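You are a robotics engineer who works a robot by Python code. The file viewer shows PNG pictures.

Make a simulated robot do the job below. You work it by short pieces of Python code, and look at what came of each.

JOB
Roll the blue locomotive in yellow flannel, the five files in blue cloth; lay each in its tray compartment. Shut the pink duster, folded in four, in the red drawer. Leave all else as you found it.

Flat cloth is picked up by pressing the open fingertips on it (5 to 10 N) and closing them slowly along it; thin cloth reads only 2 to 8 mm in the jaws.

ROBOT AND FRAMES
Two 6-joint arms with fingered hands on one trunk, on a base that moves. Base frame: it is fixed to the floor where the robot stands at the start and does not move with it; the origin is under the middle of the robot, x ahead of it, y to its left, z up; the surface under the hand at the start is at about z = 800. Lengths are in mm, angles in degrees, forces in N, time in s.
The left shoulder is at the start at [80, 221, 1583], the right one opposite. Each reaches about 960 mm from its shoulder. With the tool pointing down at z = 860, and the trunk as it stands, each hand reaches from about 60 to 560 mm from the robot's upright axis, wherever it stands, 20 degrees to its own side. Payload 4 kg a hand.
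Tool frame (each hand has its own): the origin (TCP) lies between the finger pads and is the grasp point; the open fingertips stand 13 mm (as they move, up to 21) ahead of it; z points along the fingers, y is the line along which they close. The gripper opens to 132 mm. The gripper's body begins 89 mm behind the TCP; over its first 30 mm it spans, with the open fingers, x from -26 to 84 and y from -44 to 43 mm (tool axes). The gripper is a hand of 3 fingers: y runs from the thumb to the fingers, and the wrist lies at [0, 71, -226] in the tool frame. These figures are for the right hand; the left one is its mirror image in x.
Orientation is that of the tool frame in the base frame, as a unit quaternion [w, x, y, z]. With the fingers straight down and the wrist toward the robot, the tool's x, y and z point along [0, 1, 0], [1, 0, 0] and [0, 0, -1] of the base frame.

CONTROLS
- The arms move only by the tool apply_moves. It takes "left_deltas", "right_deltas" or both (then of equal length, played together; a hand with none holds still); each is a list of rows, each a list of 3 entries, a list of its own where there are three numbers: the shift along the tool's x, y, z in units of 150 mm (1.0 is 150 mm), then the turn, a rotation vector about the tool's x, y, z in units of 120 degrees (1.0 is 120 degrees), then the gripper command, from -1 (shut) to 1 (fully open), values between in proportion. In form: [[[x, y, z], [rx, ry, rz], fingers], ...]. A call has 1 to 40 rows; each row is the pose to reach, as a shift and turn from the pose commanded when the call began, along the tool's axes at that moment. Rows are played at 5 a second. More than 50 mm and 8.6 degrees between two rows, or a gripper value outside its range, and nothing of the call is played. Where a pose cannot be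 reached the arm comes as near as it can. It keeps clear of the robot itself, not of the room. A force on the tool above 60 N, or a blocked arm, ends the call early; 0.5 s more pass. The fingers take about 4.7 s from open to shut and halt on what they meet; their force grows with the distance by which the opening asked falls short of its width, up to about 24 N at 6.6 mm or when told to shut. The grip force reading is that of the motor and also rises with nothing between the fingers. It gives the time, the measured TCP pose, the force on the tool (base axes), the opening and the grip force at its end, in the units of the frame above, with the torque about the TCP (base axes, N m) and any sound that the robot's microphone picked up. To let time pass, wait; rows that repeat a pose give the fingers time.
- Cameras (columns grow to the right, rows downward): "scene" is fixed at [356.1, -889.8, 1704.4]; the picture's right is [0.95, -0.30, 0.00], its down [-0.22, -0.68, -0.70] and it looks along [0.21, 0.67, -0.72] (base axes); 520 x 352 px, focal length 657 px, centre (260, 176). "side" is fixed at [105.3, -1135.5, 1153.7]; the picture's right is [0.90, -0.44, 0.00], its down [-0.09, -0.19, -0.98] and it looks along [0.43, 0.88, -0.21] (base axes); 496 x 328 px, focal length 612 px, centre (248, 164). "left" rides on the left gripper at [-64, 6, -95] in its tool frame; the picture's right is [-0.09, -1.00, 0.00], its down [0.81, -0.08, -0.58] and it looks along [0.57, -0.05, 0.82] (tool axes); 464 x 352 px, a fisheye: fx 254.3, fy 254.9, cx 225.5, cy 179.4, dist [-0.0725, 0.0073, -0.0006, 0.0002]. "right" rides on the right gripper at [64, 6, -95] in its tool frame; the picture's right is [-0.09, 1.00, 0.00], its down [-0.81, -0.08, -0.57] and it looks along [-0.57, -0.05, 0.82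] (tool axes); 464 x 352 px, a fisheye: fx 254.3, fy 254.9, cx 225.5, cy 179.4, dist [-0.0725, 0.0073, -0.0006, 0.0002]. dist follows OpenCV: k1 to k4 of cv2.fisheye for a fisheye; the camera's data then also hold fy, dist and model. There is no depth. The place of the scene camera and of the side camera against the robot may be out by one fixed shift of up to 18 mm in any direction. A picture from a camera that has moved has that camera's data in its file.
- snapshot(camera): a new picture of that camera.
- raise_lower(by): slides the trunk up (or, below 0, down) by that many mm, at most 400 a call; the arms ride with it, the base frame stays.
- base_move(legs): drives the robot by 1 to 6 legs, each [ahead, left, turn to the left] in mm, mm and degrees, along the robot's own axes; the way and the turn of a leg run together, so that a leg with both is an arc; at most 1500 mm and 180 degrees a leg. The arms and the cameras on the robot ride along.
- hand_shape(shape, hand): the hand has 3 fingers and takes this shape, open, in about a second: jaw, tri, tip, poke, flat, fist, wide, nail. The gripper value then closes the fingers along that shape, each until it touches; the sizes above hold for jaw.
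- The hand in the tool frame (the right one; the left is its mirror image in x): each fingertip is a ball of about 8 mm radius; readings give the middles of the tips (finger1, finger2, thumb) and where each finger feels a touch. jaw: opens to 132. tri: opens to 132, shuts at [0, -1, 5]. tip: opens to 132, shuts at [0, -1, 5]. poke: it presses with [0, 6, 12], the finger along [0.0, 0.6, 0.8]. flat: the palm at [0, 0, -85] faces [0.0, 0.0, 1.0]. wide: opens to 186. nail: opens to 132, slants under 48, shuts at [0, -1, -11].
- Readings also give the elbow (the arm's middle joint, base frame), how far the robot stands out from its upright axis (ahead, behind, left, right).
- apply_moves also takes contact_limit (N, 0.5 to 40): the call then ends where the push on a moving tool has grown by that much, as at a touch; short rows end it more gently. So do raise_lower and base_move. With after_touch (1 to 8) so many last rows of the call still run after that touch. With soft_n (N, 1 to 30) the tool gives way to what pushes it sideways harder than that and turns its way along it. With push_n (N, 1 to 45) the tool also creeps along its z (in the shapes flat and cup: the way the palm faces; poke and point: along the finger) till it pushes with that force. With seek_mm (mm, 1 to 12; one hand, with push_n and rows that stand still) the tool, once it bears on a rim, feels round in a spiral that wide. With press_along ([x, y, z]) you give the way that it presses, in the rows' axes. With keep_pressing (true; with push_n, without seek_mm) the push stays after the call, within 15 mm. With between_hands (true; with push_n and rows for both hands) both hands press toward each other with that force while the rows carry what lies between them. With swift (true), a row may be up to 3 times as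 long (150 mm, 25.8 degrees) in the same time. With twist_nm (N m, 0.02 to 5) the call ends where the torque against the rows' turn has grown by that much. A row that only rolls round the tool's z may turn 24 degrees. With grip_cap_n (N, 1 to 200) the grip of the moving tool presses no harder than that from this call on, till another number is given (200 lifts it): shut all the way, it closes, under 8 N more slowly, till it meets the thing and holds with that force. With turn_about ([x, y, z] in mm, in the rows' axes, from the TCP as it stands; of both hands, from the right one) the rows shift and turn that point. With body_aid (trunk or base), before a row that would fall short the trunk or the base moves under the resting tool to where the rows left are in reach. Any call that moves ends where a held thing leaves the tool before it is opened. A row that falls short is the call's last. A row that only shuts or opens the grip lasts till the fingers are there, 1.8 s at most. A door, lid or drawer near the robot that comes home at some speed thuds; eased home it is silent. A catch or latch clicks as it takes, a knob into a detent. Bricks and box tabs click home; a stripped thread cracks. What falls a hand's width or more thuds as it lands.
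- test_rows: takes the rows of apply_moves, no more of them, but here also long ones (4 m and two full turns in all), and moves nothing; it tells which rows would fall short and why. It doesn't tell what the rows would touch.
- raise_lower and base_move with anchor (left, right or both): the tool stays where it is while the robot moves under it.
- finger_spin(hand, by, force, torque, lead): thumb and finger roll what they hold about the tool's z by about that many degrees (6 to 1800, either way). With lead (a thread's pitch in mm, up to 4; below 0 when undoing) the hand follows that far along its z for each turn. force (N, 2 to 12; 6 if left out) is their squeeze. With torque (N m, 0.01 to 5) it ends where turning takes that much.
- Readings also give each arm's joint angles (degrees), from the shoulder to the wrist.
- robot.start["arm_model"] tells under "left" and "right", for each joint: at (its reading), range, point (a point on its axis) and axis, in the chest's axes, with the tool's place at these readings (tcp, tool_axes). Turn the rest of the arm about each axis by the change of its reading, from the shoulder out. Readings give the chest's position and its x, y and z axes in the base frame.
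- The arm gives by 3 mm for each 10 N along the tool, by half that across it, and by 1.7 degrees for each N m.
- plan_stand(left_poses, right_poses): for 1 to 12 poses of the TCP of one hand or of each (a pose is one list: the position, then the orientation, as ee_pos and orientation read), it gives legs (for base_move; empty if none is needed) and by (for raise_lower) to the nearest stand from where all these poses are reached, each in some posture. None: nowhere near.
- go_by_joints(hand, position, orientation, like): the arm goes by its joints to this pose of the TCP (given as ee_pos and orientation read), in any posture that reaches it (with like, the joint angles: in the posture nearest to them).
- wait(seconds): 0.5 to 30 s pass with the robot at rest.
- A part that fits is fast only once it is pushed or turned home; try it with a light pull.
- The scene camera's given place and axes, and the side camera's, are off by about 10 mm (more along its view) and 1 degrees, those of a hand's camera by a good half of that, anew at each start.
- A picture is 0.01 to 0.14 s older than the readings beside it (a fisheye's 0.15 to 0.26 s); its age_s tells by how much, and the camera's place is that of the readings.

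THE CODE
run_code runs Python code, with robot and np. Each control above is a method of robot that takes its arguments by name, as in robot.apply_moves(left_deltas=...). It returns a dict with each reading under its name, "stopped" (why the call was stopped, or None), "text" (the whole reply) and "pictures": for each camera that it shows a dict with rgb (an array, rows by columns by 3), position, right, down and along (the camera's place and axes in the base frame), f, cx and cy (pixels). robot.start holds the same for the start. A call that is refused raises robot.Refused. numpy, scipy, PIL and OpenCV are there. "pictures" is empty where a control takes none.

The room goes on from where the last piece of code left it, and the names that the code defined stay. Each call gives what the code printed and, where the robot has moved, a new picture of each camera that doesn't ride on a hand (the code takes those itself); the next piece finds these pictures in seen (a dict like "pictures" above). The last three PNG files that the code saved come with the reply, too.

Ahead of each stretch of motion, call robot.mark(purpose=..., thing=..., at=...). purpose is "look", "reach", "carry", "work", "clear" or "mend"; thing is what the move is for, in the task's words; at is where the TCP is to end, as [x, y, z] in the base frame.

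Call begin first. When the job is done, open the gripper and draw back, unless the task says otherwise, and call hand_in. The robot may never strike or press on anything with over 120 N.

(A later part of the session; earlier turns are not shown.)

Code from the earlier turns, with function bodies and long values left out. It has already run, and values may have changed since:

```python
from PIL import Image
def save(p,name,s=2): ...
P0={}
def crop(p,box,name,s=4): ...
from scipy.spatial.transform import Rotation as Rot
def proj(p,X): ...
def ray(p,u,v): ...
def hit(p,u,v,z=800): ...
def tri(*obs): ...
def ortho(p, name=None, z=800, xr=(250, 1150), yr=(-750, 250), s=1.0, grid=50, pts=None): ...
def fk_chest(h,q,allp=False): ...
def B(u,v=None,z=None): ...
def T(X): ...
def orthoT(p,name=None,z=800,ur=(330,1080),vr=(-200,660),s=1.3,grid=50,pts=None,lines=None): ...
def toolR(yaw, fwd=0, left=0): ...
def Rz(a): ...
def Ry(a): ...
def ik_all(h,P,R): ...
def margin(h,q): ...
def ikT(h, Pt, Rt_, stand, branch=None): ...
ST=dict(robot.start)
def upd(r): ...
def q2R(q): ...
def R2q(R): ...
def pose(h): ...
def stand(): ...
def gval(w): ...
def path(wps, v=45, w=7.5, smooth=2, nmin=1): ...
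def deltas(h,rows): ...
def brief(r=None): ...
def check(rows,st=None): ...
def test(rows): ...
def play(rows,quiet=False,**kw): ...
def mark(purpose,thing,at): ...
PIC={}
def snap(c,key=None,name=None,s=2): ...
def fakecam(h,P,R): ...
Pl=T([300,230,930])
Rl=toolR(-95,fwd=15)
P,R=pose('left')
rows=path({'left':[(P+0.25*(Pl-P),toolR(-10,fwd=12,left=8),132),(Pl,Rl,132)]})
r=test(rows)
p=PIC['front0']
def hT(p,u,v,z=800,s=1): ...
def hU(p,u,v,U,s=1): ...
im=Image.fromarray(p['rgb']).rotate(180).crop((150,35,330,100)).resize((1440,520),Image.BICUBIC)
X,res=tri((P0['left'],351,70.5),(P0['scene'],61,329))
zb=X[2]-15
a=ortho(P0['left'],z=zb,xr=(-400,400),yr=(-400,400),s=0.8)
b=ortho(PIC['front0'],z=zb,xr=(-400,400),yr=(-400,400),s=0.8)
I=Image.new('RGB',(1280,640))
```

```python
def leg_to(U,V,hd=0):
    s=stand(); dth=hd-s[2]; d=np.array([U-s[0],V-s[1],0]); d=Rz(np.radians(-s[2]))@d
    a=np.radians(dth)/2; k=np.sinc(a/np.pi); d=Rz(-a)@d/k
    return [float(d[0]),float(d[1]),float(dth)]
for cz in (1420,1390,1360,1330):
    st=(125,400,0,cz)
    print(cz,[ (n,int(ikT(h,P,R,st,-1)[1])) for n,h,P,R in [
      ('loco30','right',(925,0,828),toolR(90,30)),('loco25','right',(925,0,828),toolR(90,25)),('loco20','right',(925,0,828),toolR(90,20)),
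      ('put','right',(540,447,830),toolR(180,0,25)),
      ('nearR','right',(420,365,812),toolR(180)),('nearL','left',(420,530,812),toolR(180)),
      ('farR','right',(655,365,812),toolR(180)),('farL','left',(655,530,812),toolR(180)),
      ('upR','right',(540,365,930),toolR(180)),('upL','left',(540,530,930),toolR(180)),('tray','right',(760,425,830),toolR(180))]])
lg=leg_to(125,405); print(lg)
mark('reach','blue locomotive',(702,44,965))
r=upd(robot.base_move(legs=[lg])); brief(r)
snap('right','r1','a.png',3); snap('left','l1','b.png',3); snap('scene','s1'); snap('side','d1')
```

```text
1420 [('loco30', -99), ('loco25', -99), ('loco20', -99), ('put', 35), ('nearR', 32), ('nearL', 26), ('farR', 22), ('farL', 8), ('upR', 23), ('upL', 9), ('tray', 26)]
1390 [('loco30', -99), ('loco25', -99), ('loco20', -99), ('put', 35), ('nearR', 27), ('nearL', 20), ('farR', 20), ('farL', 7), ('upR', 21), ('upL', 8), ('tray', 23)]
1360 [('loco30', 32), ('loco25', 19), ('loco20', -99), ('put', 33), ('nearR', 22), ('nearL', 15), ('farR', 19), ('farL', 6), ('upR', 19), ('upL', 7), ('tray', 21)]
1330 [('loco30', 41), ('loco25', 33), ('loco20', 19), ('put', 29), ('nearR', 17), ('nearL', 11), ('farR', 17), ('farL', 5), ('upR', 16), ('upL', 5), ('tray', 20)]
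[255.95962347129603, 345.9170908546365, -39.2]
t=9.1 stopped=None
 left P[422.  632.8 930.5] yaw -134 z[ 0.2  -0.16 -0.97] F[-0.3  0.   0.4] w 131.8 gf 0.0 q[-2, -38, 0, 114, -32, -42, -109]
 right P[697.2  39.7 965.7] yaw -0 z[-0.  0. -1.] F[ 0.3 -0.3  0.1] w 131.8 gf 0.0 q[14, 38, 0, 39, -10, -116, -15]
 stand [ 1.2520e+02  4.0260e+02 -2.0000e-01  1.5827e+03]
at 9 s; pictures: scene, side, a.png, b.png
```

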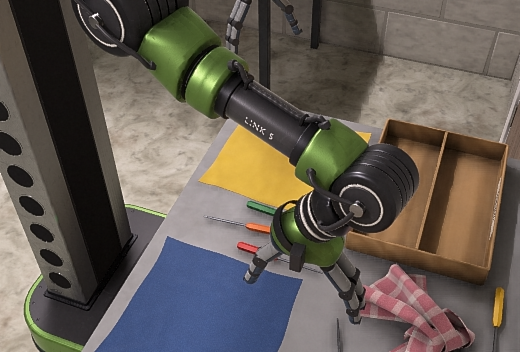

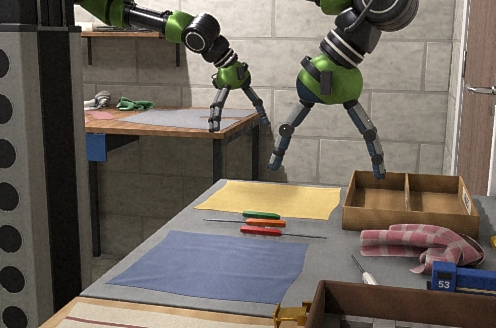

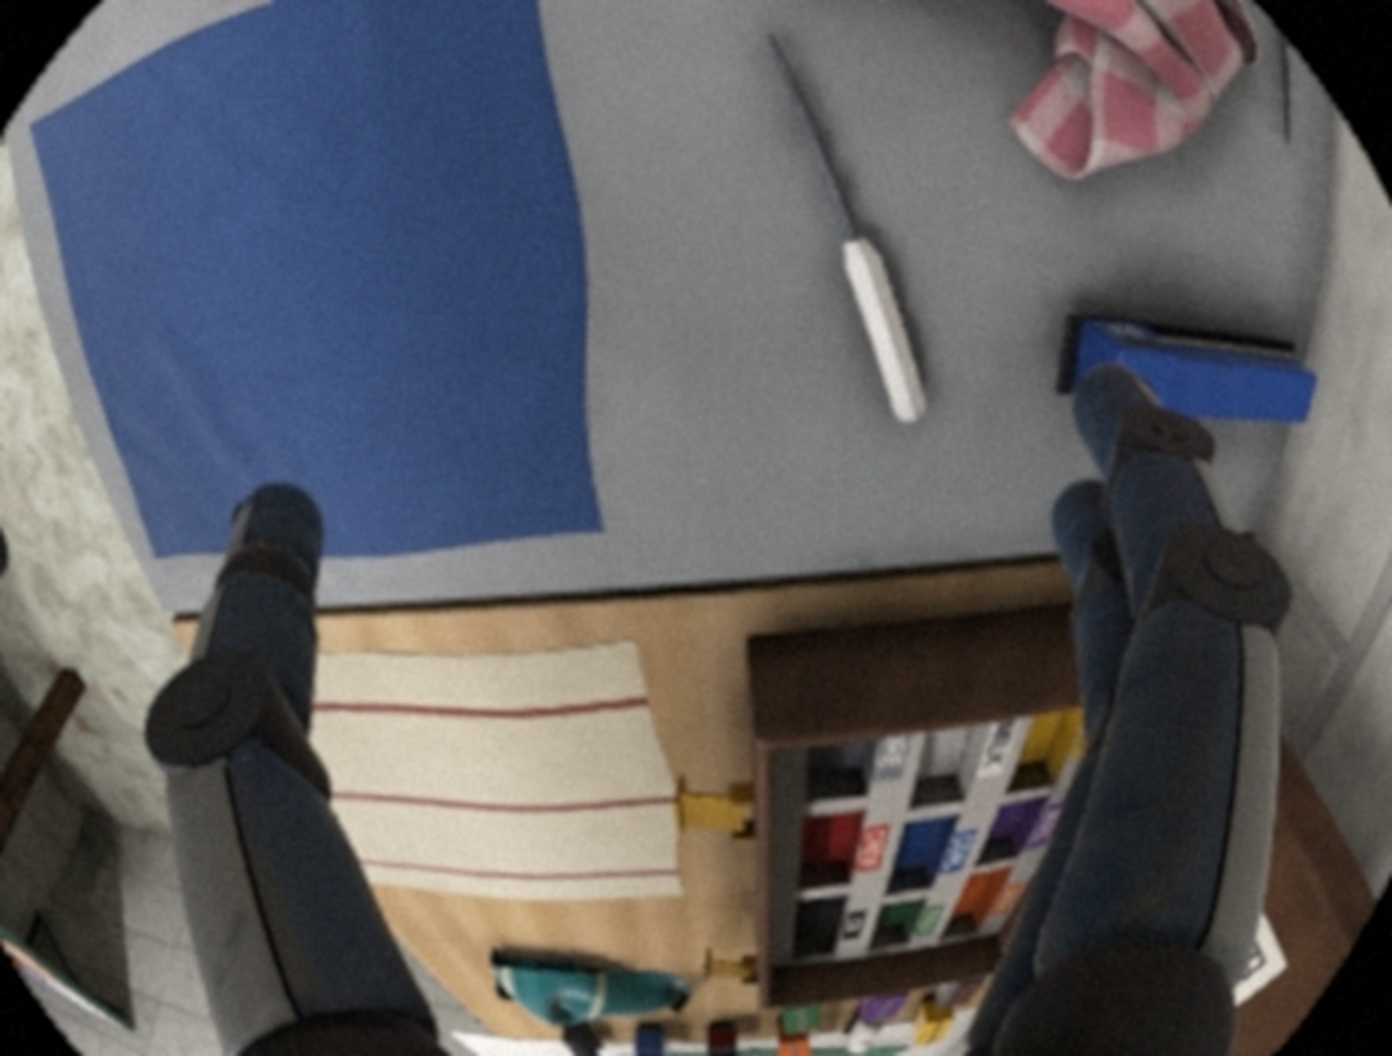

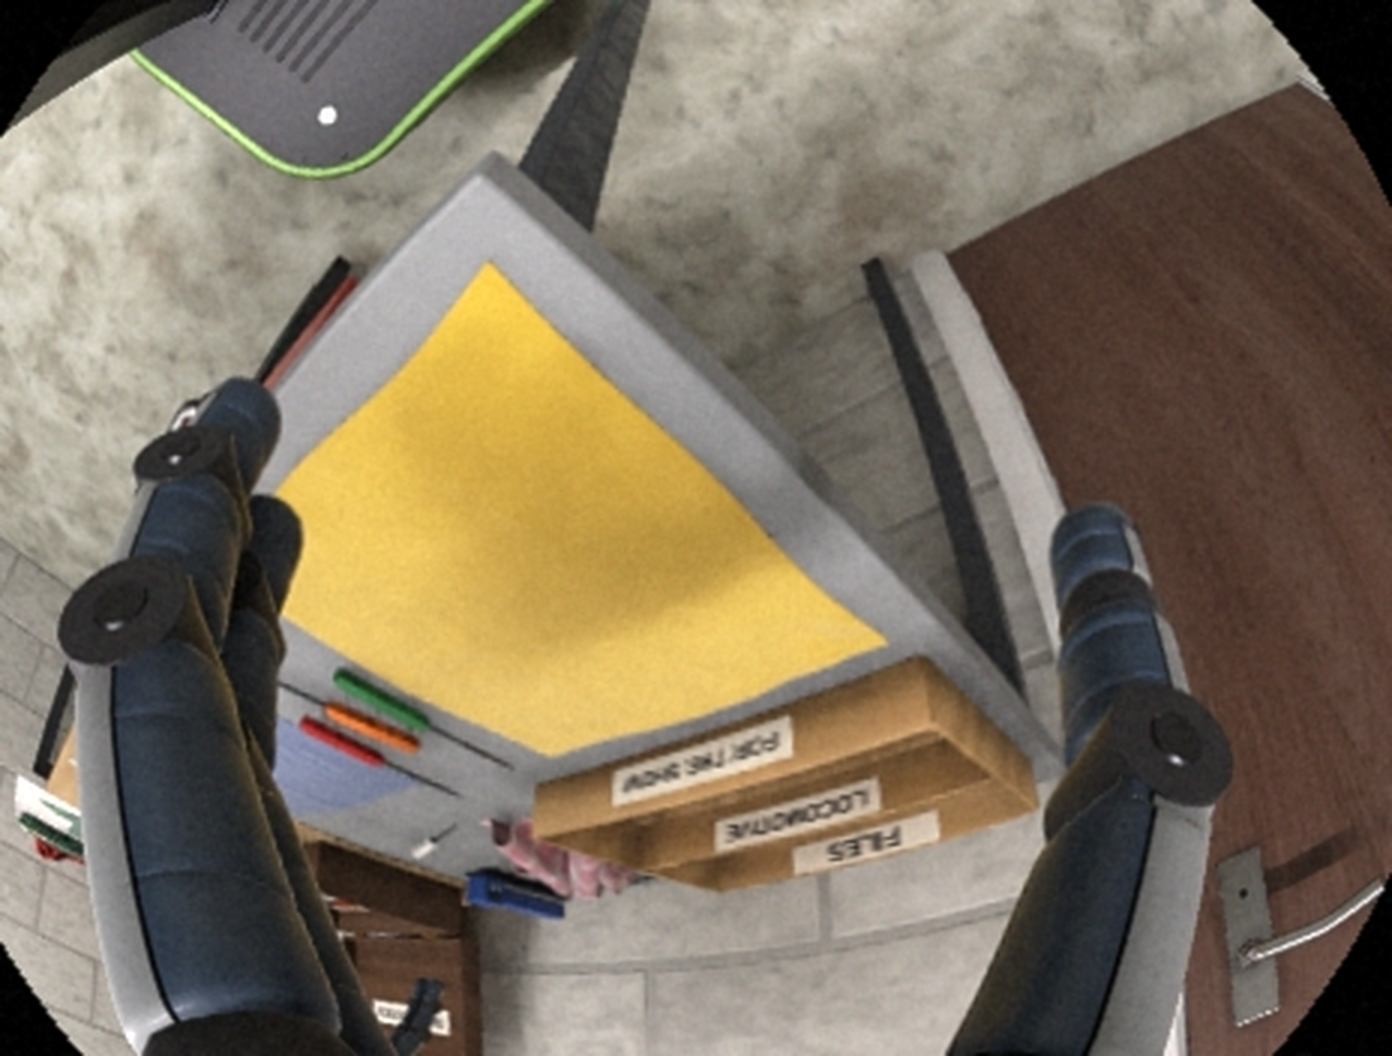

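```python
s=stand()
for cz in (1583,1500,1420,1335):
    print(cz,ikT('left',*pose('left'),(s[0],s[1],s[2],cz),-1), ikT('right',(815,0,945),toolR(90,28),(s[0],s[1],s[2],cz),-1))
P,R=pose('right'); Pa=np.array([815,0,945.])
rows=path({'right':[(P+0.25*(Pa-P),toolR(30,16),70),(Pa,toolR(90,28),70)]}); check(rows); r=test(rows)
if 'fall short' not in r['text']:
    mark('reach','blue locomotive',(925,0,828))
    play(rows)
    snap('right','r2','a.png',3)
```

```text
1583 (array([  -2.15154061,  -37.48407783,    0.        ,  114.10779338,
        -32.46590478,  -42.3641425 , -108.8750327 ]), np.float64(28.51592216770274)) (array([ 12.18279506,  25.96098484,   0.        ,  49.85566288,
       -46.00164383, -50.31340984, -69.63040082]), np.float64(47.855662880221416))
1500 (array([  -2.15154061,  -40.58160644,    0.        ,  129.52978076,
        -26.89510786,  -53.09459143, -117.11367098]), np.float64(17.470219235084755)) (array([ 12.18279506,  22.35142744,   0.        ,  69.69213645,
       -38.67083636, -62.36964843, -82.74490464]), np.float64(52.630351574625074))
1420 (array([  -2.15154061,  -40.72719478,    0.        ,  142.93339098,
        -23.50132588,  -65.10610212, -123.68102582]), np.float64(4.06660902226875)) (array([ 12.18279506,  22.92771322,   0.        ,  82.17619876,
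       -35.41238634, -72.81520027, -91.2444526 ]), np.float64(42.18479973444022))
1335 (array([  -2.15154061,  -35.83414777,    0.        ,  155.71600647,
        -21.45534718,  -81.46051429, -130.71366381]), np.float64(-8.71600647132783)) (array([ 12.18279506,  26.46300209,   0.        ,  91.2936952 ,
       -33.88072828, -83.23912143, -98.58790377]), np.float64(31.76087856964024))
right n 15 min margin 1.4 end q [12, 26, 0, 50, -46, -50, -70]
every row is in reach
right fingertips at the last pose, as now bent (base frame): [[674.0, -449.0, 936.0], [690.0, -462.0, 947.0], [588.0, -571.0, 942.0]]
t=13.0 stopped=None
 left P[422.6 633.  930.2] yaw -134 z[ 0.2  -0.16 -0.97] F[-0.1  0.2  0.4] w 131.8 gf 0.0 q[-2, -38, 0, 114, -32, -42, -109]
 right P[8.150e+02 5.000e-01 9.455e+02] yaw 90 z[ 0.47  0.   -0.88] F[0.7 0.1 0.4] w 69.1 gf 0.0 q[12, 25, 0, 52, -45, -51, -71]
 stand [ 1.2570e+02  4.0320e+02 -2.0000e-01  1.5827e+03]
 extra {"right joints allow a turn about the tool's z of": [100.0, -50.0]}
at 13 s; pictures: scene, side, a.png
```

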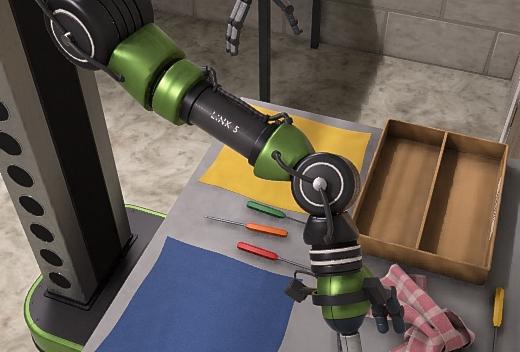

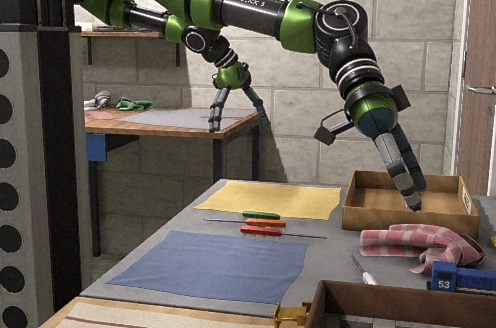

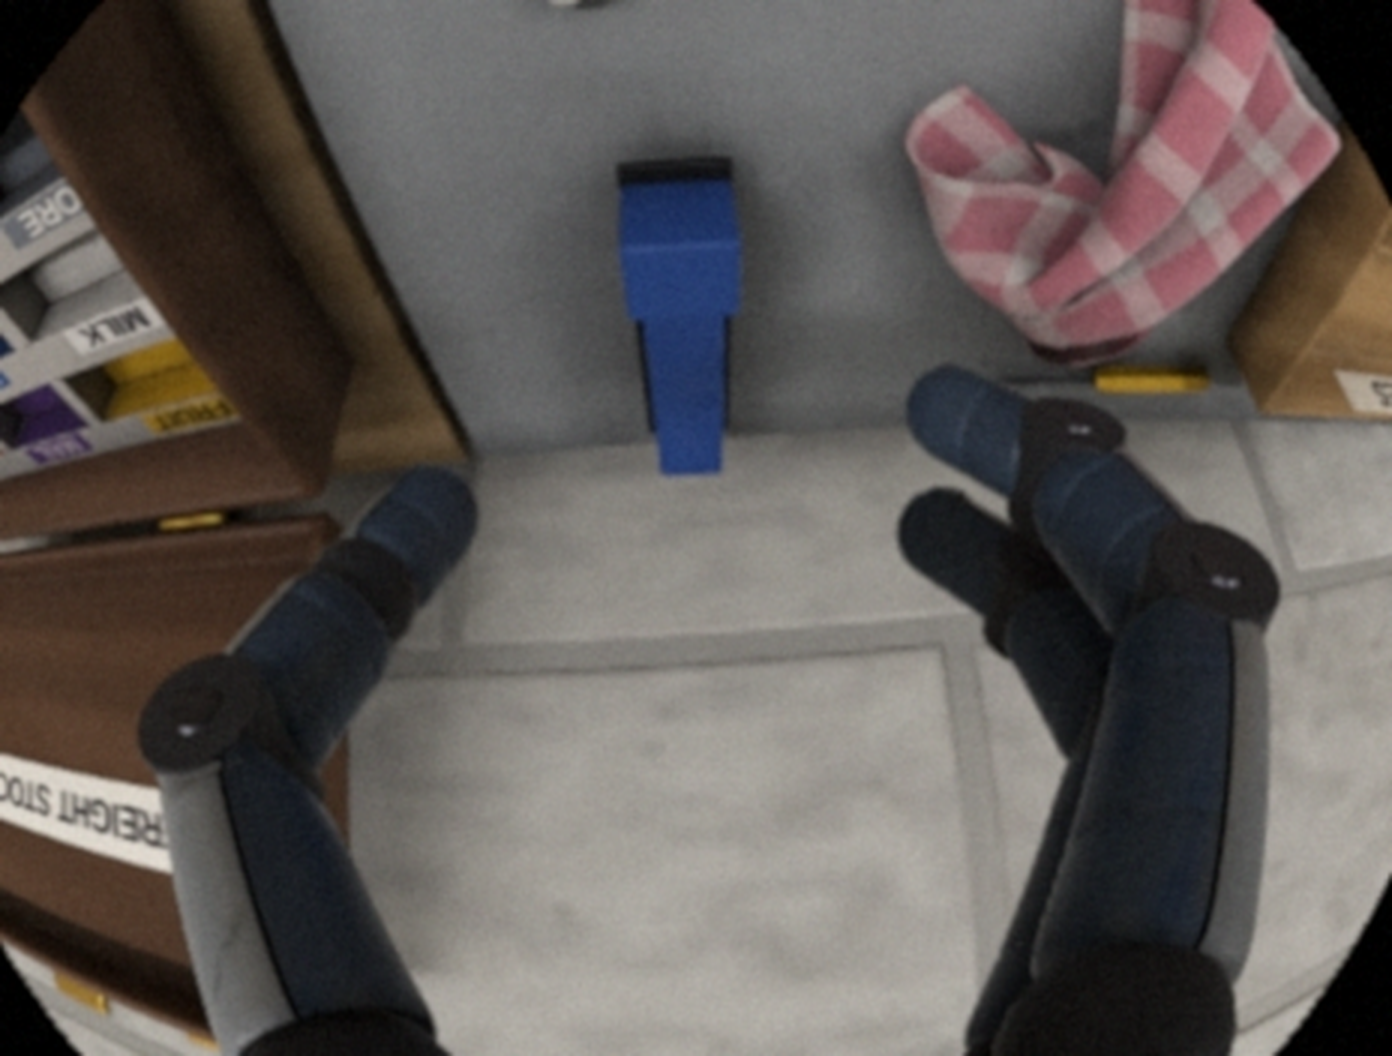

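```python
PIC['s2']=seen['scene']; PIC['d2']=seen['side']; ST_r2=dict(ST)
save(PIC['s2'],'a.png',3); save(P0['right'],'b.png',3); save(P0['left'],'c.png',3)
print(ST['right_fingertips'],ST['left_fingertips'])
```

```text
[[12.2, 42.8, 4.8], [-11.6, 43.4, 5.3], [0.1, -44.1, 4.2]] [[-12.0, 74.3, 5.1], [12.5, 73.9, 5.6], [0.1, -75.1, 4.0]]
at 13 s; pictures: a.png, b.png, c.png
```

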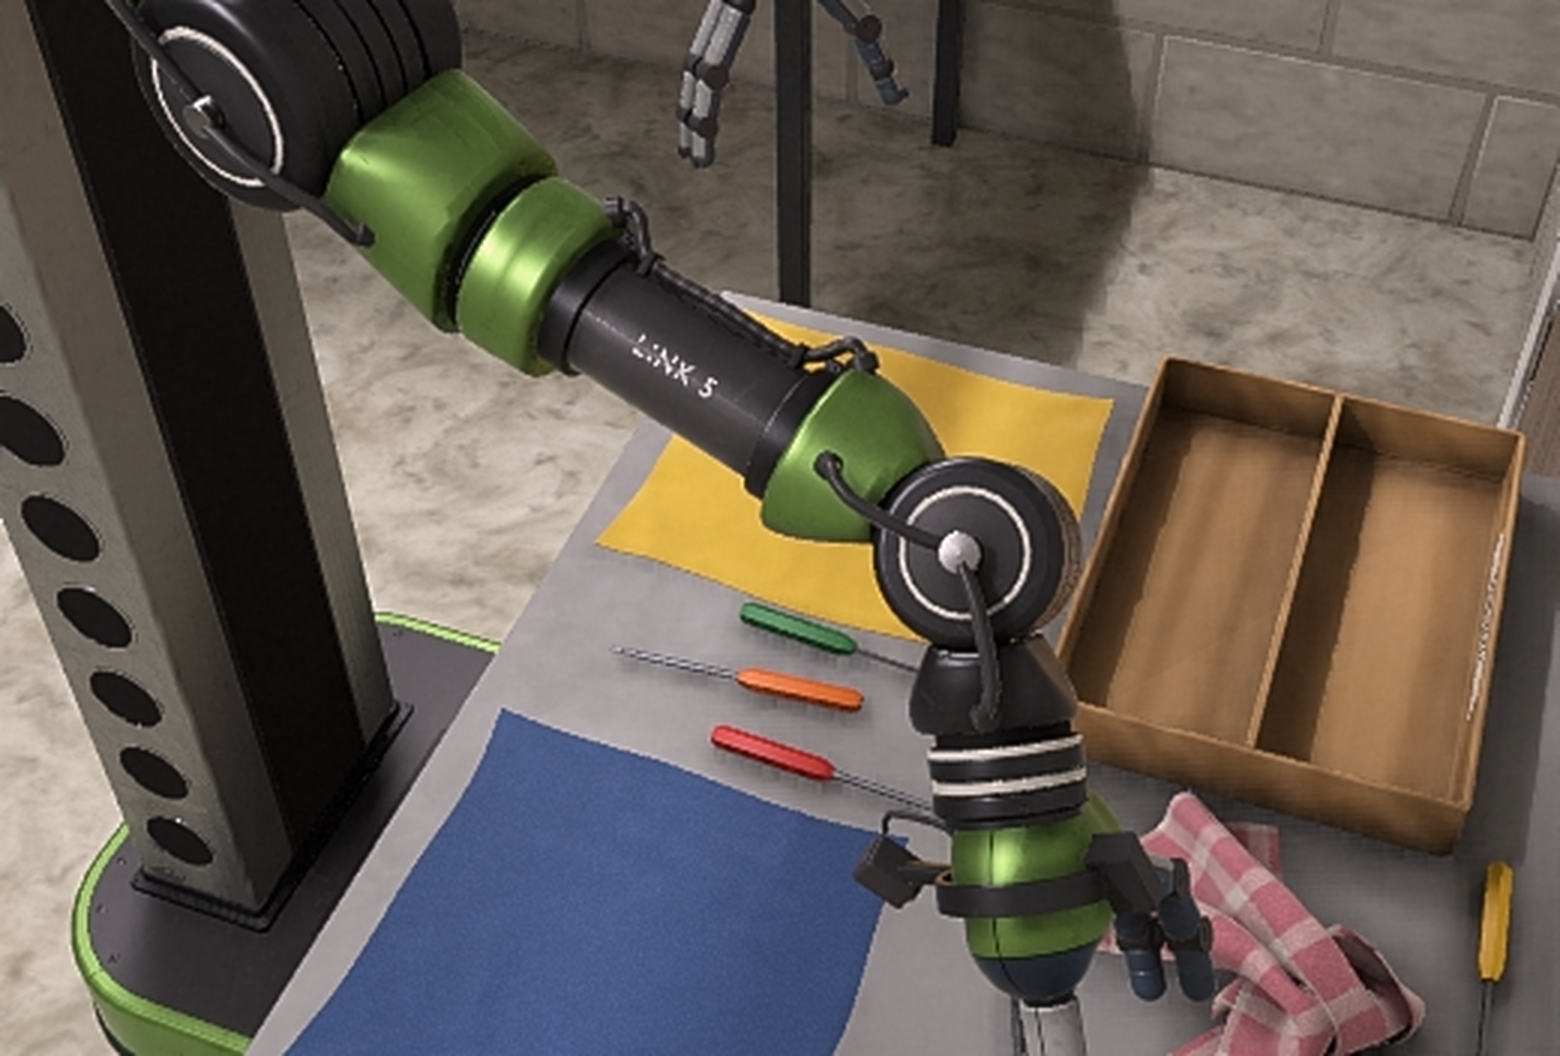

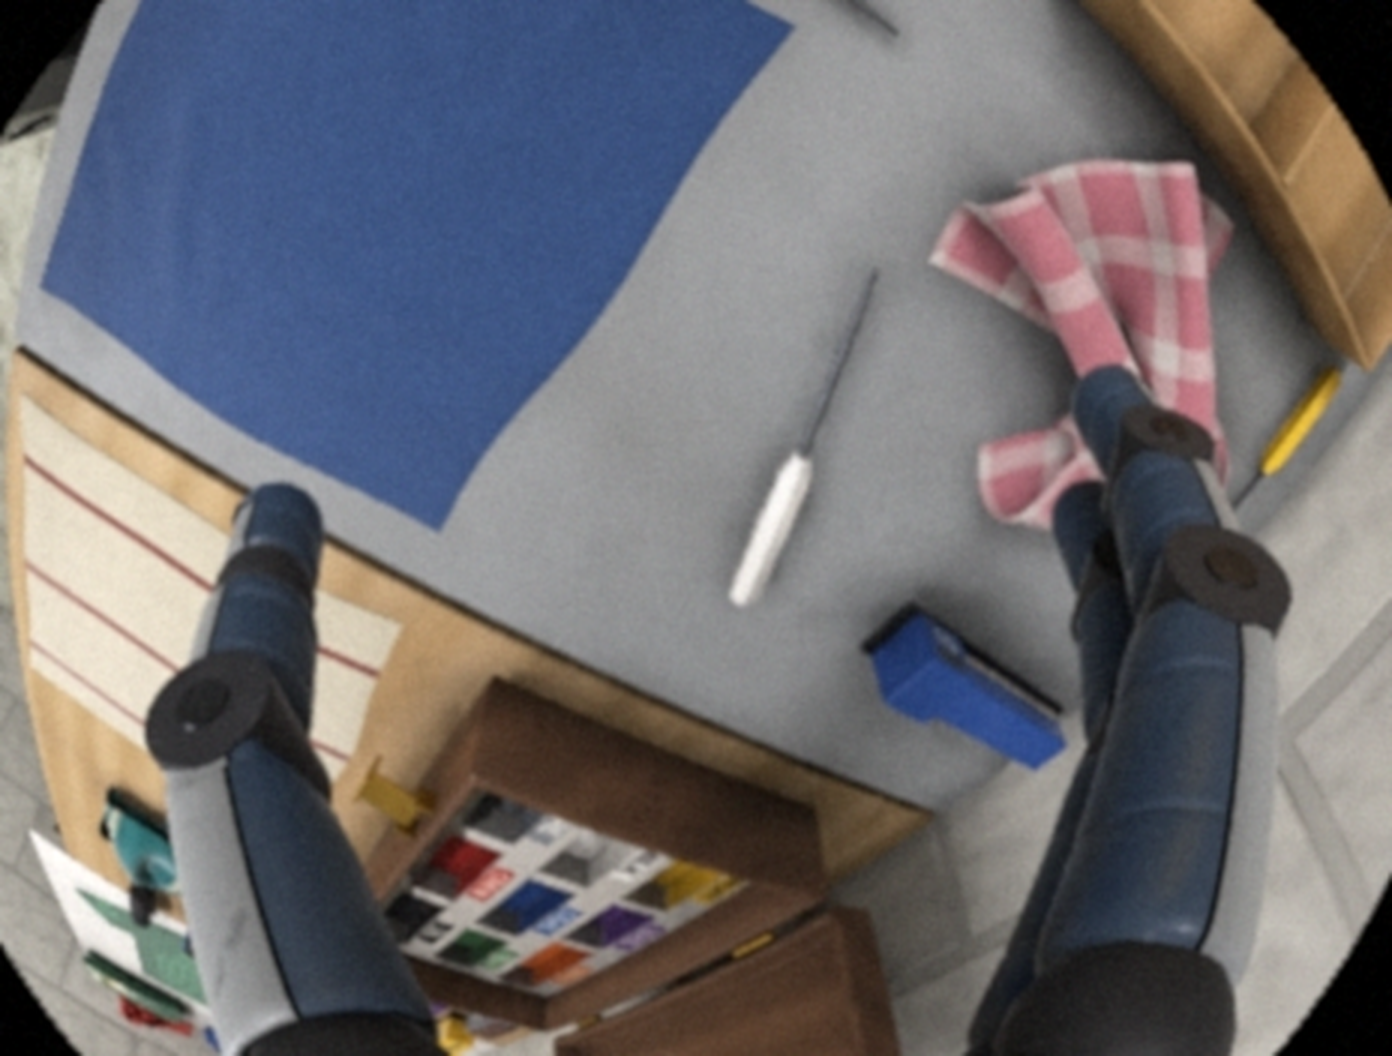

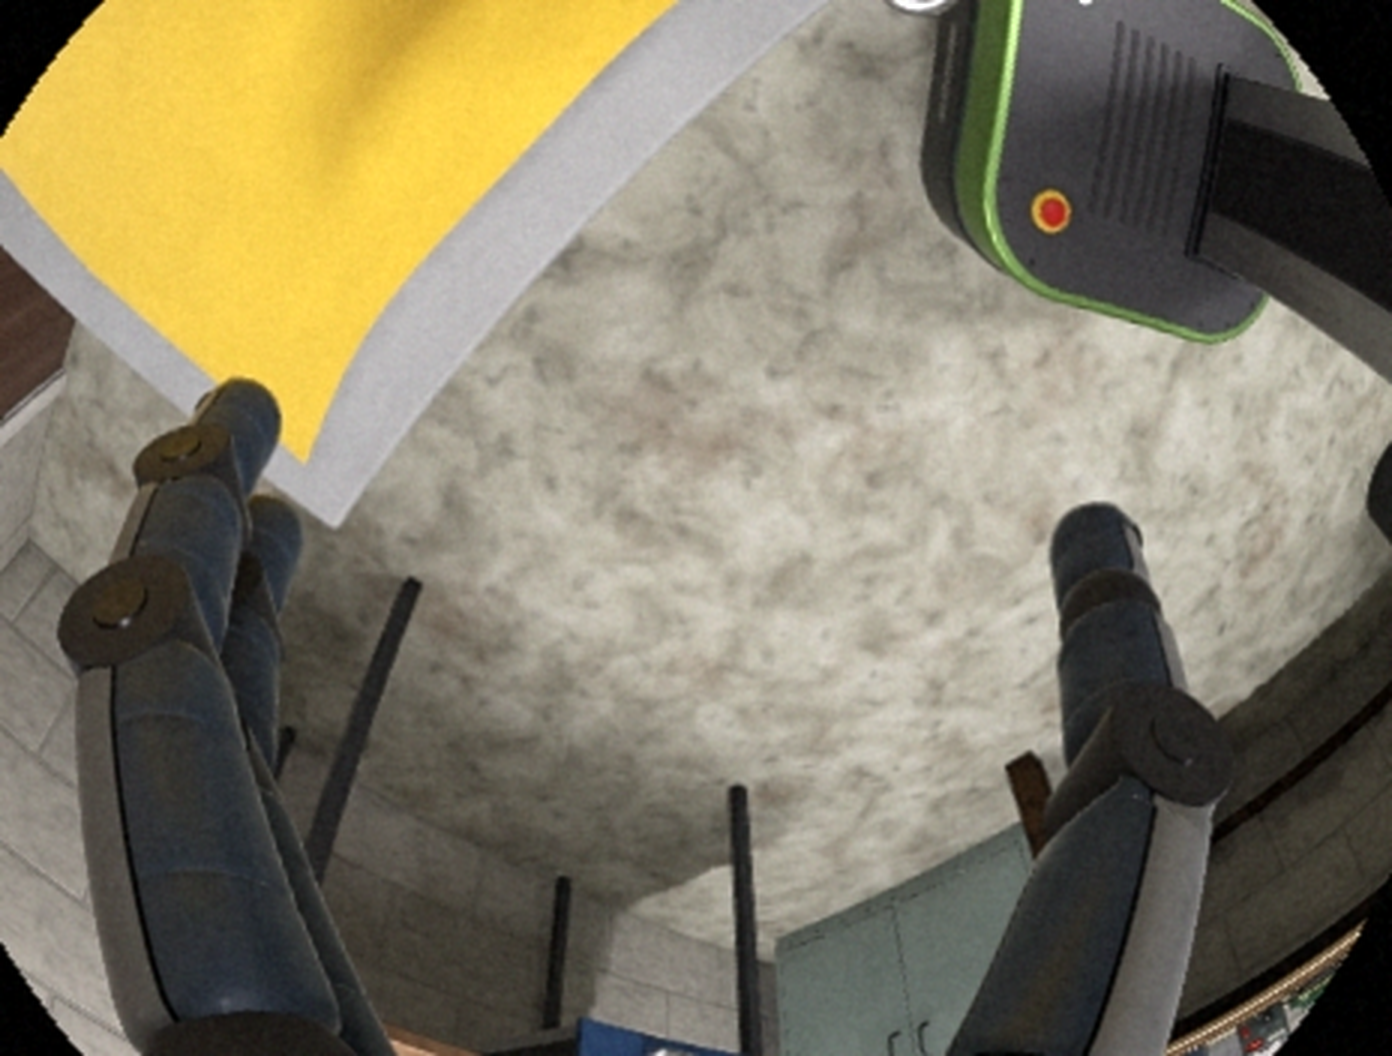

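```python
from scipy.optimize import least_squares
PIC.update(r0=P0['right'],l0=P0['left'],s0=P0['scene'],d0=P0['side'])
CAMOF=dict(r0='right',r1='right',r2='right',l0='left',l1='left',front0='left',s0='scene',d0='side')
OBS={
'r0':dict(bFL=(796,26),bFR=(441,531),bNR=(41,287),wt=(876,270),wb=(740,602),wn=(802,455),rt=(898,34),tNR=(20,347),tFR=(935,813),yb=(1338,371),yn=(1268,472),locFR=(1036,769),locFL=(1066,744),locBR=(864,648),locBL=(914,604),box=(497,678),strFL=(402,624),dA=(933,259),dB=(1194,163)),
'r1':dict(bNL=(32,127),bNR=(156,557),bFR=(605,530),wt=(770,33),wb=(911,420),wn=(857,238),tNR=(172,614),locFL=(1316,376),locFR=(1308,421),locBL=(1070,315),locBR=(1059,392),box=(749,637),strFL=(637,642),dC=(1011,122)),
'r2':dict(yn=(1096,379),yb=(1209,380),tFR=(474,456),locFR=(661,474),locFL=(721,472),locBR=(618,163),locBL=(731,158),dC=(965,86),dB=(1340,143)),
'l0':dict(yNL=(305,464),tNL=(335,527)),
'front0':dict(yNL=(997,702),yNR=(602,709),yFR=(619,836),yFL=(887,836),bNL=(383,698),bFL=(463,821),ot=(488,742),tNL=(1036,680),wb=(329,844),wt=(434,844)),
'l1':dict(yNL=(489,262),yFL=(887,643),yFR=(553,757),tNL=(481,173),gt=(514,768),rt=(459,794),wt=(455,826),gb=(337,676),gn=(429,726),rb=(303,722),rn=(384,761),ob=(419,746),on=(326,710),trNL=(935,728),trFL=(1037,808),trNR=(533,838),trFR=(722,892)),
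's0':dict(yNR=(595,543),yFL=(1114,400),bNL=(502,709),bFL=(909,838),ot=(612,651),rt=(967,819),wt=(1014,954),gb=(742,611),gn=(856,645),rb=(712,735),rn=(833,770),ob=(863,701),on=(738,679),yb=(1500,864),yn=(1490,981),tNL=(723,292),trNL=(1167,358),trFL=(1525,435),trNR=(1041,692),trFR=(1471,808),dA=(1049,944),dB=(1186,792)),
'd0':dict(yNR=(580,625),yNL=(682,541),yFL=(1023,564),yFR=(986,660),bNL=(510,691),bFL=(927,731),bNR=(316,850),ot=(610,659),rt=(980,713),wt=(1056,767),tNL=(662,537),gb=(728,640),gn=(840,650),rb=(721,688),rn=(844,697),ob=(858,671),on=(737,666),trNL=(1063,511),trFL=(1383,528),trNR=(1027,618),trFR=(1439,647),dA=(1082,767)),
}
ONT={k:1.5 for k in 'bFL bFR bNR bNL yNL yNR yFL yFR strFL'.split()}; ONT.update(tNR=0,tFR=0,tNL=0)
def stpose(S,h): return np.array(S[h+'_ee_pos']),q2R(S[h+'_orientation'])
KN=[]  # (picture, world point, pixel)
def addtips(key,S,h,px):
    P,R=stpose(S,h)
    for t,uv in zip(S[h+'_fingertips'],px):
        if uv: KN.append((key,P+R@np.array(t),uv))
addtips('r0',robot.start,'right',[(1116,408),(1092,520),(280,527)])
addtips('r2',ST_r2,'right',[(952,410),(940,530),(432,512)])
addtips('l0',robot.start,'left',[(238,420),(264,532),(1094,547)])
addtips('s0',ST_r2,'right',[(1147,984),(1198,984),None]); addtips('s0',ST_r2,'left',[(700,155),None,(891,94)])
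addtips('d0',robot.start,'right',[(1050,472),(1080,480),(810,499)]); addtips('d0',robot.start,'left',[None,None,(461,438)])
CAL={c:np.zeros(6) for c in ['left','right','scene','side']}
def corr(p,c,x=None):
    x=CAL[c] if x is None else x
    A=np.stack([p['right'],p['down'],p['along']],1); q=dict(p)
    q['position']=np.asarray(p['position'])+A@x[:3]; A=A@Rot.from_rotvec(np.radians(x[3:])).as_matrix()
    q['right'],q['down'],q['along']=A.T; return q
def solve():
    names=sorted({n for o in OBS.values() for n in o if sum(n in oo for oo in OBS.values())>1 or n in ONT})
    X0=[]
    for n in names:
        ob=[(PIC[k],o[n][0]/3,o[n][1]/3) for k,o in OBS.items() if n in o]
        X0.append(tri(*ob)[0] if len(ob)>1 else hit(*ob[0]))
    cs=list(CAL)
    def f(x,show=False):
        cal={c:x[6*i:6*i+6] for i,c in enumerate(cs)}; zt=x[24]; X=x[25:].reshape(-1,3); r=[]
        for k,o in OBS.items():
            p=corr(PIC[k],CAMOF[k],cal[CAMOF[k]])
            for n,uv in o.items():
                if n in names:
                    e=proj(p,X[names.index(n)])-np.array(uv)/3; r+=list(e/0.7)
                    if show and np.hypot(*e)>1.5: print(k,n,e.round(1))
        for k,Xw,uv in KN:
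            e=proj(corr(PIC[k],CAMOF[k],cal[CAMOF[k]]),Xw)-np.array(uv)/3; r+=list(e/(1.5 if CAMOF[k] in('left','right') else 1.0))
            if show: print('tip',k,e.round(1))
        for c in cs: r+=list(cal[c]/(np.array([5,5,5,.6,.6,.6]) if c in('left','right') else np.array([15,15,20,1,1,1])))
        for n in ONT:
            if n in names: r.append((X[names.index(n)][2]-zt-ONT[n])/1.0)
        r.append((zt-ZT0[0])/ZT0[1]); return np.array(r)
    s=least_squares(f,np.r_[np.zeros(24),800,np.ravel(X0)],loss='soft_l1'); f(s.x,True)
    for i,c in enumerate(cs): CAL[c]=s.x[6*i:6*i+6]; print(c,CAL[c].round(2))
    print('table z',s.x[24]); PT={n:T(x) for n,x in zip(names,s.x[25:].reshape(-1,3))}
    for n in names: print(n,PT[n].round(1))
    return PT
ZT0=(800,10); PT=solve()
```

```text
tip r0 [-0.4 -0.8]
tip r0 [-0.4  0.7]
tip r0 [1.5 2.7]
tip r2 [ 0.4 -0.4]
tip r2 [1.  0.3]
tip r2 [-1.2  1.7]
tip l0 [ 0.4 -1.3]
tip l0 [1.4 0.8]
tip l0 [-0.4  1. ]
tip s0 [-0.  -0.5]
tip s0 [ 0.2 -0.5]
tip s0 [-3.7 -2. ]
tip s0 [ 0.  -0.1]
tip d0 [1.2 0.6]
tip d0 [0.2 0.6]
tip d0 [-0.1  0.6]
tip d0 [0.1 1.2]
left [ 1.67 -1.   -0.14 -0.48 -0.58 -0.17]
right [-1.61  2.33 -3.15 -0.1  -0.22  0.  ]
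scene [ 1.43 -4.95 23.93  0.66  0.05  1.23]
side [-6.26  1.85 10.87  0.08 -0.74 -0.33]
table z 800.5218894176089
bFL [658.7 174.4 801.6]
bFR [653.  -73.1 802. ]
bNL [407.  181.  801.9]
bNR [402.5 -65.7 802.3]
box [ 710.1 -131.6  810.8]
dA [748.6 135.1 802.1]
dB [795.4 240.  825. ]
dC [817.1  89.2 807.9]
gb [512.9 296.2 807.9]
gn [586.8 292.9 808.2]
locBL [840.2  17.5 816.8]
locBR [839.2 -15.1 815.9]
locFL [969.1   7.5 843.9]
locFR [975.2 -16.9 839.6]
ob [604.7 254.2 807.3]
on [531.4 244.  808.7]
ot [450.7 242.  806.6]
rb [532.3 201.  807.7]
rn [605.8 200.7 807.9]
rt [686.1 194.1 806.9]
strFL [ 657.6 -137.2  801.9]
tFR [1005.1 -110.3  800.5]
tNL [383.1 590.9 799.5]
tNR [ 388.6 -107.4  800.7]
trFL [936.7 574.6 842.9]
trFR [939.5 265.4 844. ]
trNL [707.4 572.5 844.4]
trNR [705.8 264.1 845.6]
wb [776.9 -25.9 813.5]
wn [757.9  42.7 804.8]
wt [733.1 118.9 806.8]
yFL [678.  564.8 802.8]
yFR [676.5 314.6 801.5]
yNL [405.6 571.9 802.4]
yNR [402.8 323.1 802.5]
yb [962.9 261.5 808.8]
yn [966.4 187.5 807.9]
at 13 s; pictures: none, as the robot has not moved
```

```python
_snap0=snap
def snap(c,key=None,name=None,s=3):
    raw=robot.snapshot(camera=c)['pictures'][c]
    if key: PIC[key]=raw; CAMOF[key]=c; STS[key]=dict(ST)
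    if name: save(raw,name,s)
    return corr(raw,c)
STS={}
def C(k): return corr(PIC[k],CAMOF[k])
p=C('r2')
print([hU(p,u,v,847,3) for u,v in [(621,250),(738,243),(622,185),(733,180)]])
print([hT(p,u,v,851,3) for u,v in [(630,318),(737,314)]],[hT(p,u,v,816,3) for u,v in [(650,430),(729,428)]])
p=C('d0')
def hV(p,u,v,V,s=1):
    w=T(ray(p,u/s,v/s)); o=T(p['position']); return (o+w*(V-o[1])/w[1]).round(1)
print([hV(p,u,v,-15,3) for u,v in [(1299,806),(1368,812),(1372,828),(1485,838)]])
s=stand()
for cz in (1440,1420,1400,1380):
    print(cz,[(l,ikT('right',(904,-2,833),toolR(87.4,l),(s[0],s[1],s[2],cz),-1)[1]) for l in (25,28,30,33)])
```

```text
[array([847. , -15. , 847.2]), array([847. ,  16.2, 848.4]), array([847. , -15. , 816.4]), array([847. ,  17.6, 818.8])]
[array([870.4, -15.6, 851. ]), array([872.5,  15. , 851. ])] [array([977.4, -21. , 816. ]), array([980.6,  12.5, 816. ])]
[array([847.8, -15. , 847.6]), array([876.5, -15. , 847.6]), array([878.7, -15. , 840.5]), array([924.8, -15. , 840.5])]
1440 [(25, -99), (28, -99), (30, -99), (33, -99)]
1420 [(25, -99), (28, -99), (30, np.float64(15.047165705888485)), (33, np.float64(24.544578414212747))]
1400 [(25, np.float64(16.17353005594434)), (28, np.float64(26.57388225137268)), (30, np.float64(30.460625846178274)), (33, np.float64(34.769818896650605))]
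1380 [(25, np.float64(30.033604604074128)), (28, np.float64(35.42687191313748)), (30, np.float64(38.22938431842026)), (33, np.float64(41.65193756902623))]
at 13 s; pictures: none, as the robot has not moved
```

```python
mark('reach','blue locomotive',(904,-2,833))
r=upd(robot.raise_lower(by=-178,anchor='both')); brief(r)
Rg=toolR(87.4,29); Pg=np.array([904,-2.0,834])
Pl=np.array([480,600,940.]); Rl=toolR(-160)
rows=path({'right':[(Pg-Rg[:,2]*45,Rg,60),(Pg,Rg,60)],'left':[(pose('left')[0]*.3+Pl*.7,toolR(-152,3,-3),44),(Pl,Rl,44)]},v=[35,15]); check(rows); r=test(rows)
```

```text
t=16.1 stopped=None
 left P[422.  633.1 931. ] yaw -134 z[ 0.2  -0.16 -0.97] F[0.  0.1 0.5] w 131.8 gf 0.0 q[-2, -41, 0, 146, -23, -67, -125]
 right P[8.146e+02 3.000e-01 9.468e+02] yaw 90 z[ 0.47  0.   -0.88] F[ 0.5 -0.3  0.2] w 69.1 gf 0.2 q[12, 23, 0, 86, -35, -75, -93]
 stand [ 1.2530e+02  4.0320e+02 -2.0000e-01  1.4056e+03]
right n 8 min margin 25.7 end q [11, 45, 0, 28, -48, -50, -63]
left n 8 min margin 2.0 end q [-13, -22, 0, 139, -21, -82, -151]
every row is in reach
left fingertips at the last pose, as now bent (base frame): [[685.0, 199.0, 935.0], [677.0, 177.0, 935.0], [822.0, 139.0, 936.0]]
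right fingertips at the last pose, as now bent (base frame): [[724.0, -532.0, 824.0], [739.0, -546.0, 835.0], [674.0, -604.0, 829.0]]
at 16 s; pictures: scene, side
```

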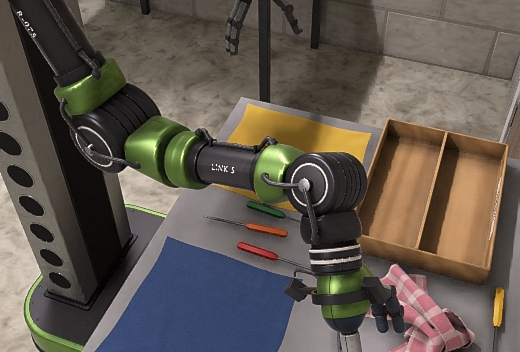

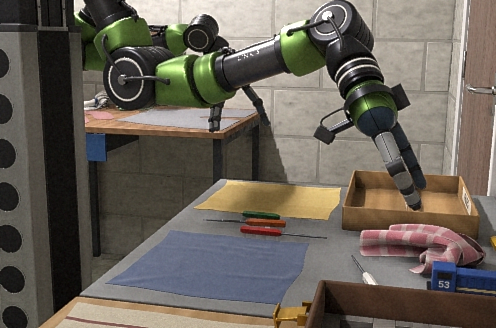

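```python
r=play(rows)
snap('right','r3','a.png')
```

```text
t=18.3 stopped=None
 left P[480.5 599.9 939.2] yaw -160 z[ 0. -0. -1.] F[ 0.   0.1 -0.1] w 42.6 gf 0.1 q[-13, -23, 0, 140, -21, -82, -150]
 right P[904.3  -1.1 833. ] yaw 88 z[ 0.48  0.   -0.88] F[ 0.5 -0.3  1. ] w 58.9 gf 0.1 q[10, 43, 0, 33, -46, -52, -66]
 stand [ 1.2620e+02  4.0320e+02 -2.0000e-01  1.4057e+03]
 extra {"left joints allow a turn about the tool's z of": [10.0, -50.0], "right joints allow a turn about the tool's z of": [10.0, -60.0]}
at 18 s; pictures: scene, side, a.png
```

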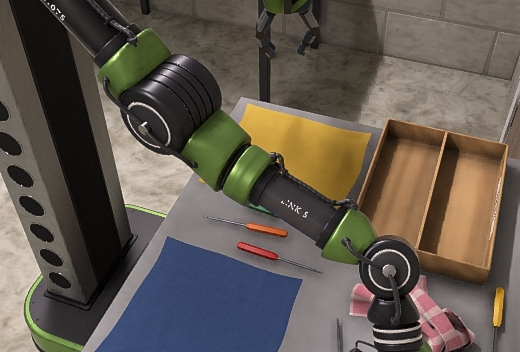

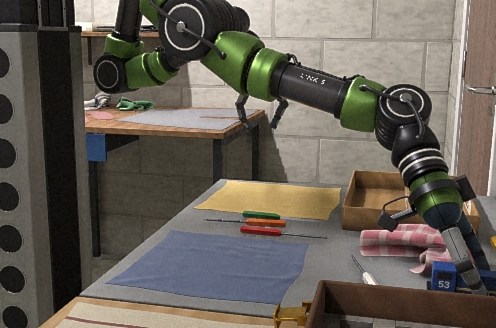

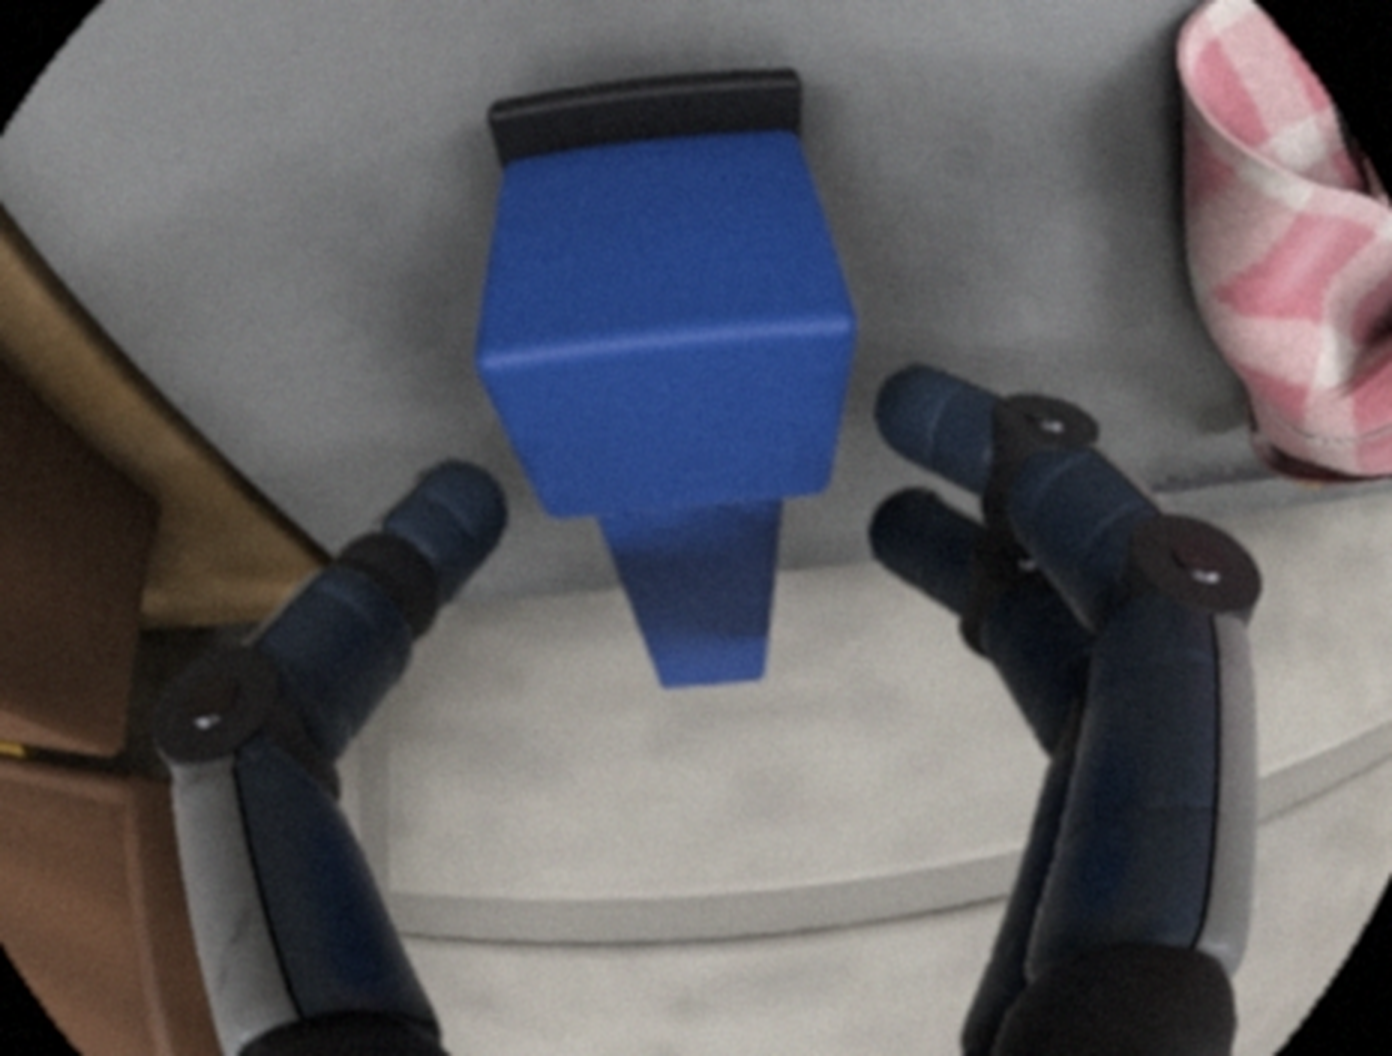

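```python
def grip(hw,n=1,**kw):
    rows={h:[(*pose(h),w)]*n for h,w in hw.items()}
    return play(rows,**kw)
r=grip({'right':0},2,grip_cap_n=16)
print(ST['right_fingertips'])
snap('right','r4','a.png')
```

```text
t=20.5 stopped=None
 left P[480.7 599.9 939.1] yaw -160 z[ 0. -0. -1.] F[-0.1  0.  -0.2] w 43.2 gf 0.1 q[-13, -23, 0, 140, -21, -82, -150]
 right P[904.3  -1.3 833. ] yaw 88 z[ 0.48  0.   -0.88] F[ 0.8 -0.9  1.2] w 20.5 gf 15.6 q[10, 43, 0, 33, -46, -52, -66]
 stand [ 1.2630e+02  4.0320e+02 -2.0000e-01  1.4057e+03]
 extra {'left_mean force': [-0.04, 0.07, -0.08], 'right_mean force': [-0.04, -0.84, 1.07], 'right_touch': [[11.8, 13.2, 5.8], [-11.7, 12.7, 4.3], [0.1, -12.2, 3.8]], "right joints allow a turn about the tool's z of": [10.0, -60.0]}
[[12.2, 18.8, 5.3], [-12.1, 18.3, 5.5], [0.1, -17.8, 2.3]]
at 21 s; pictures: scene, side, a.png
```

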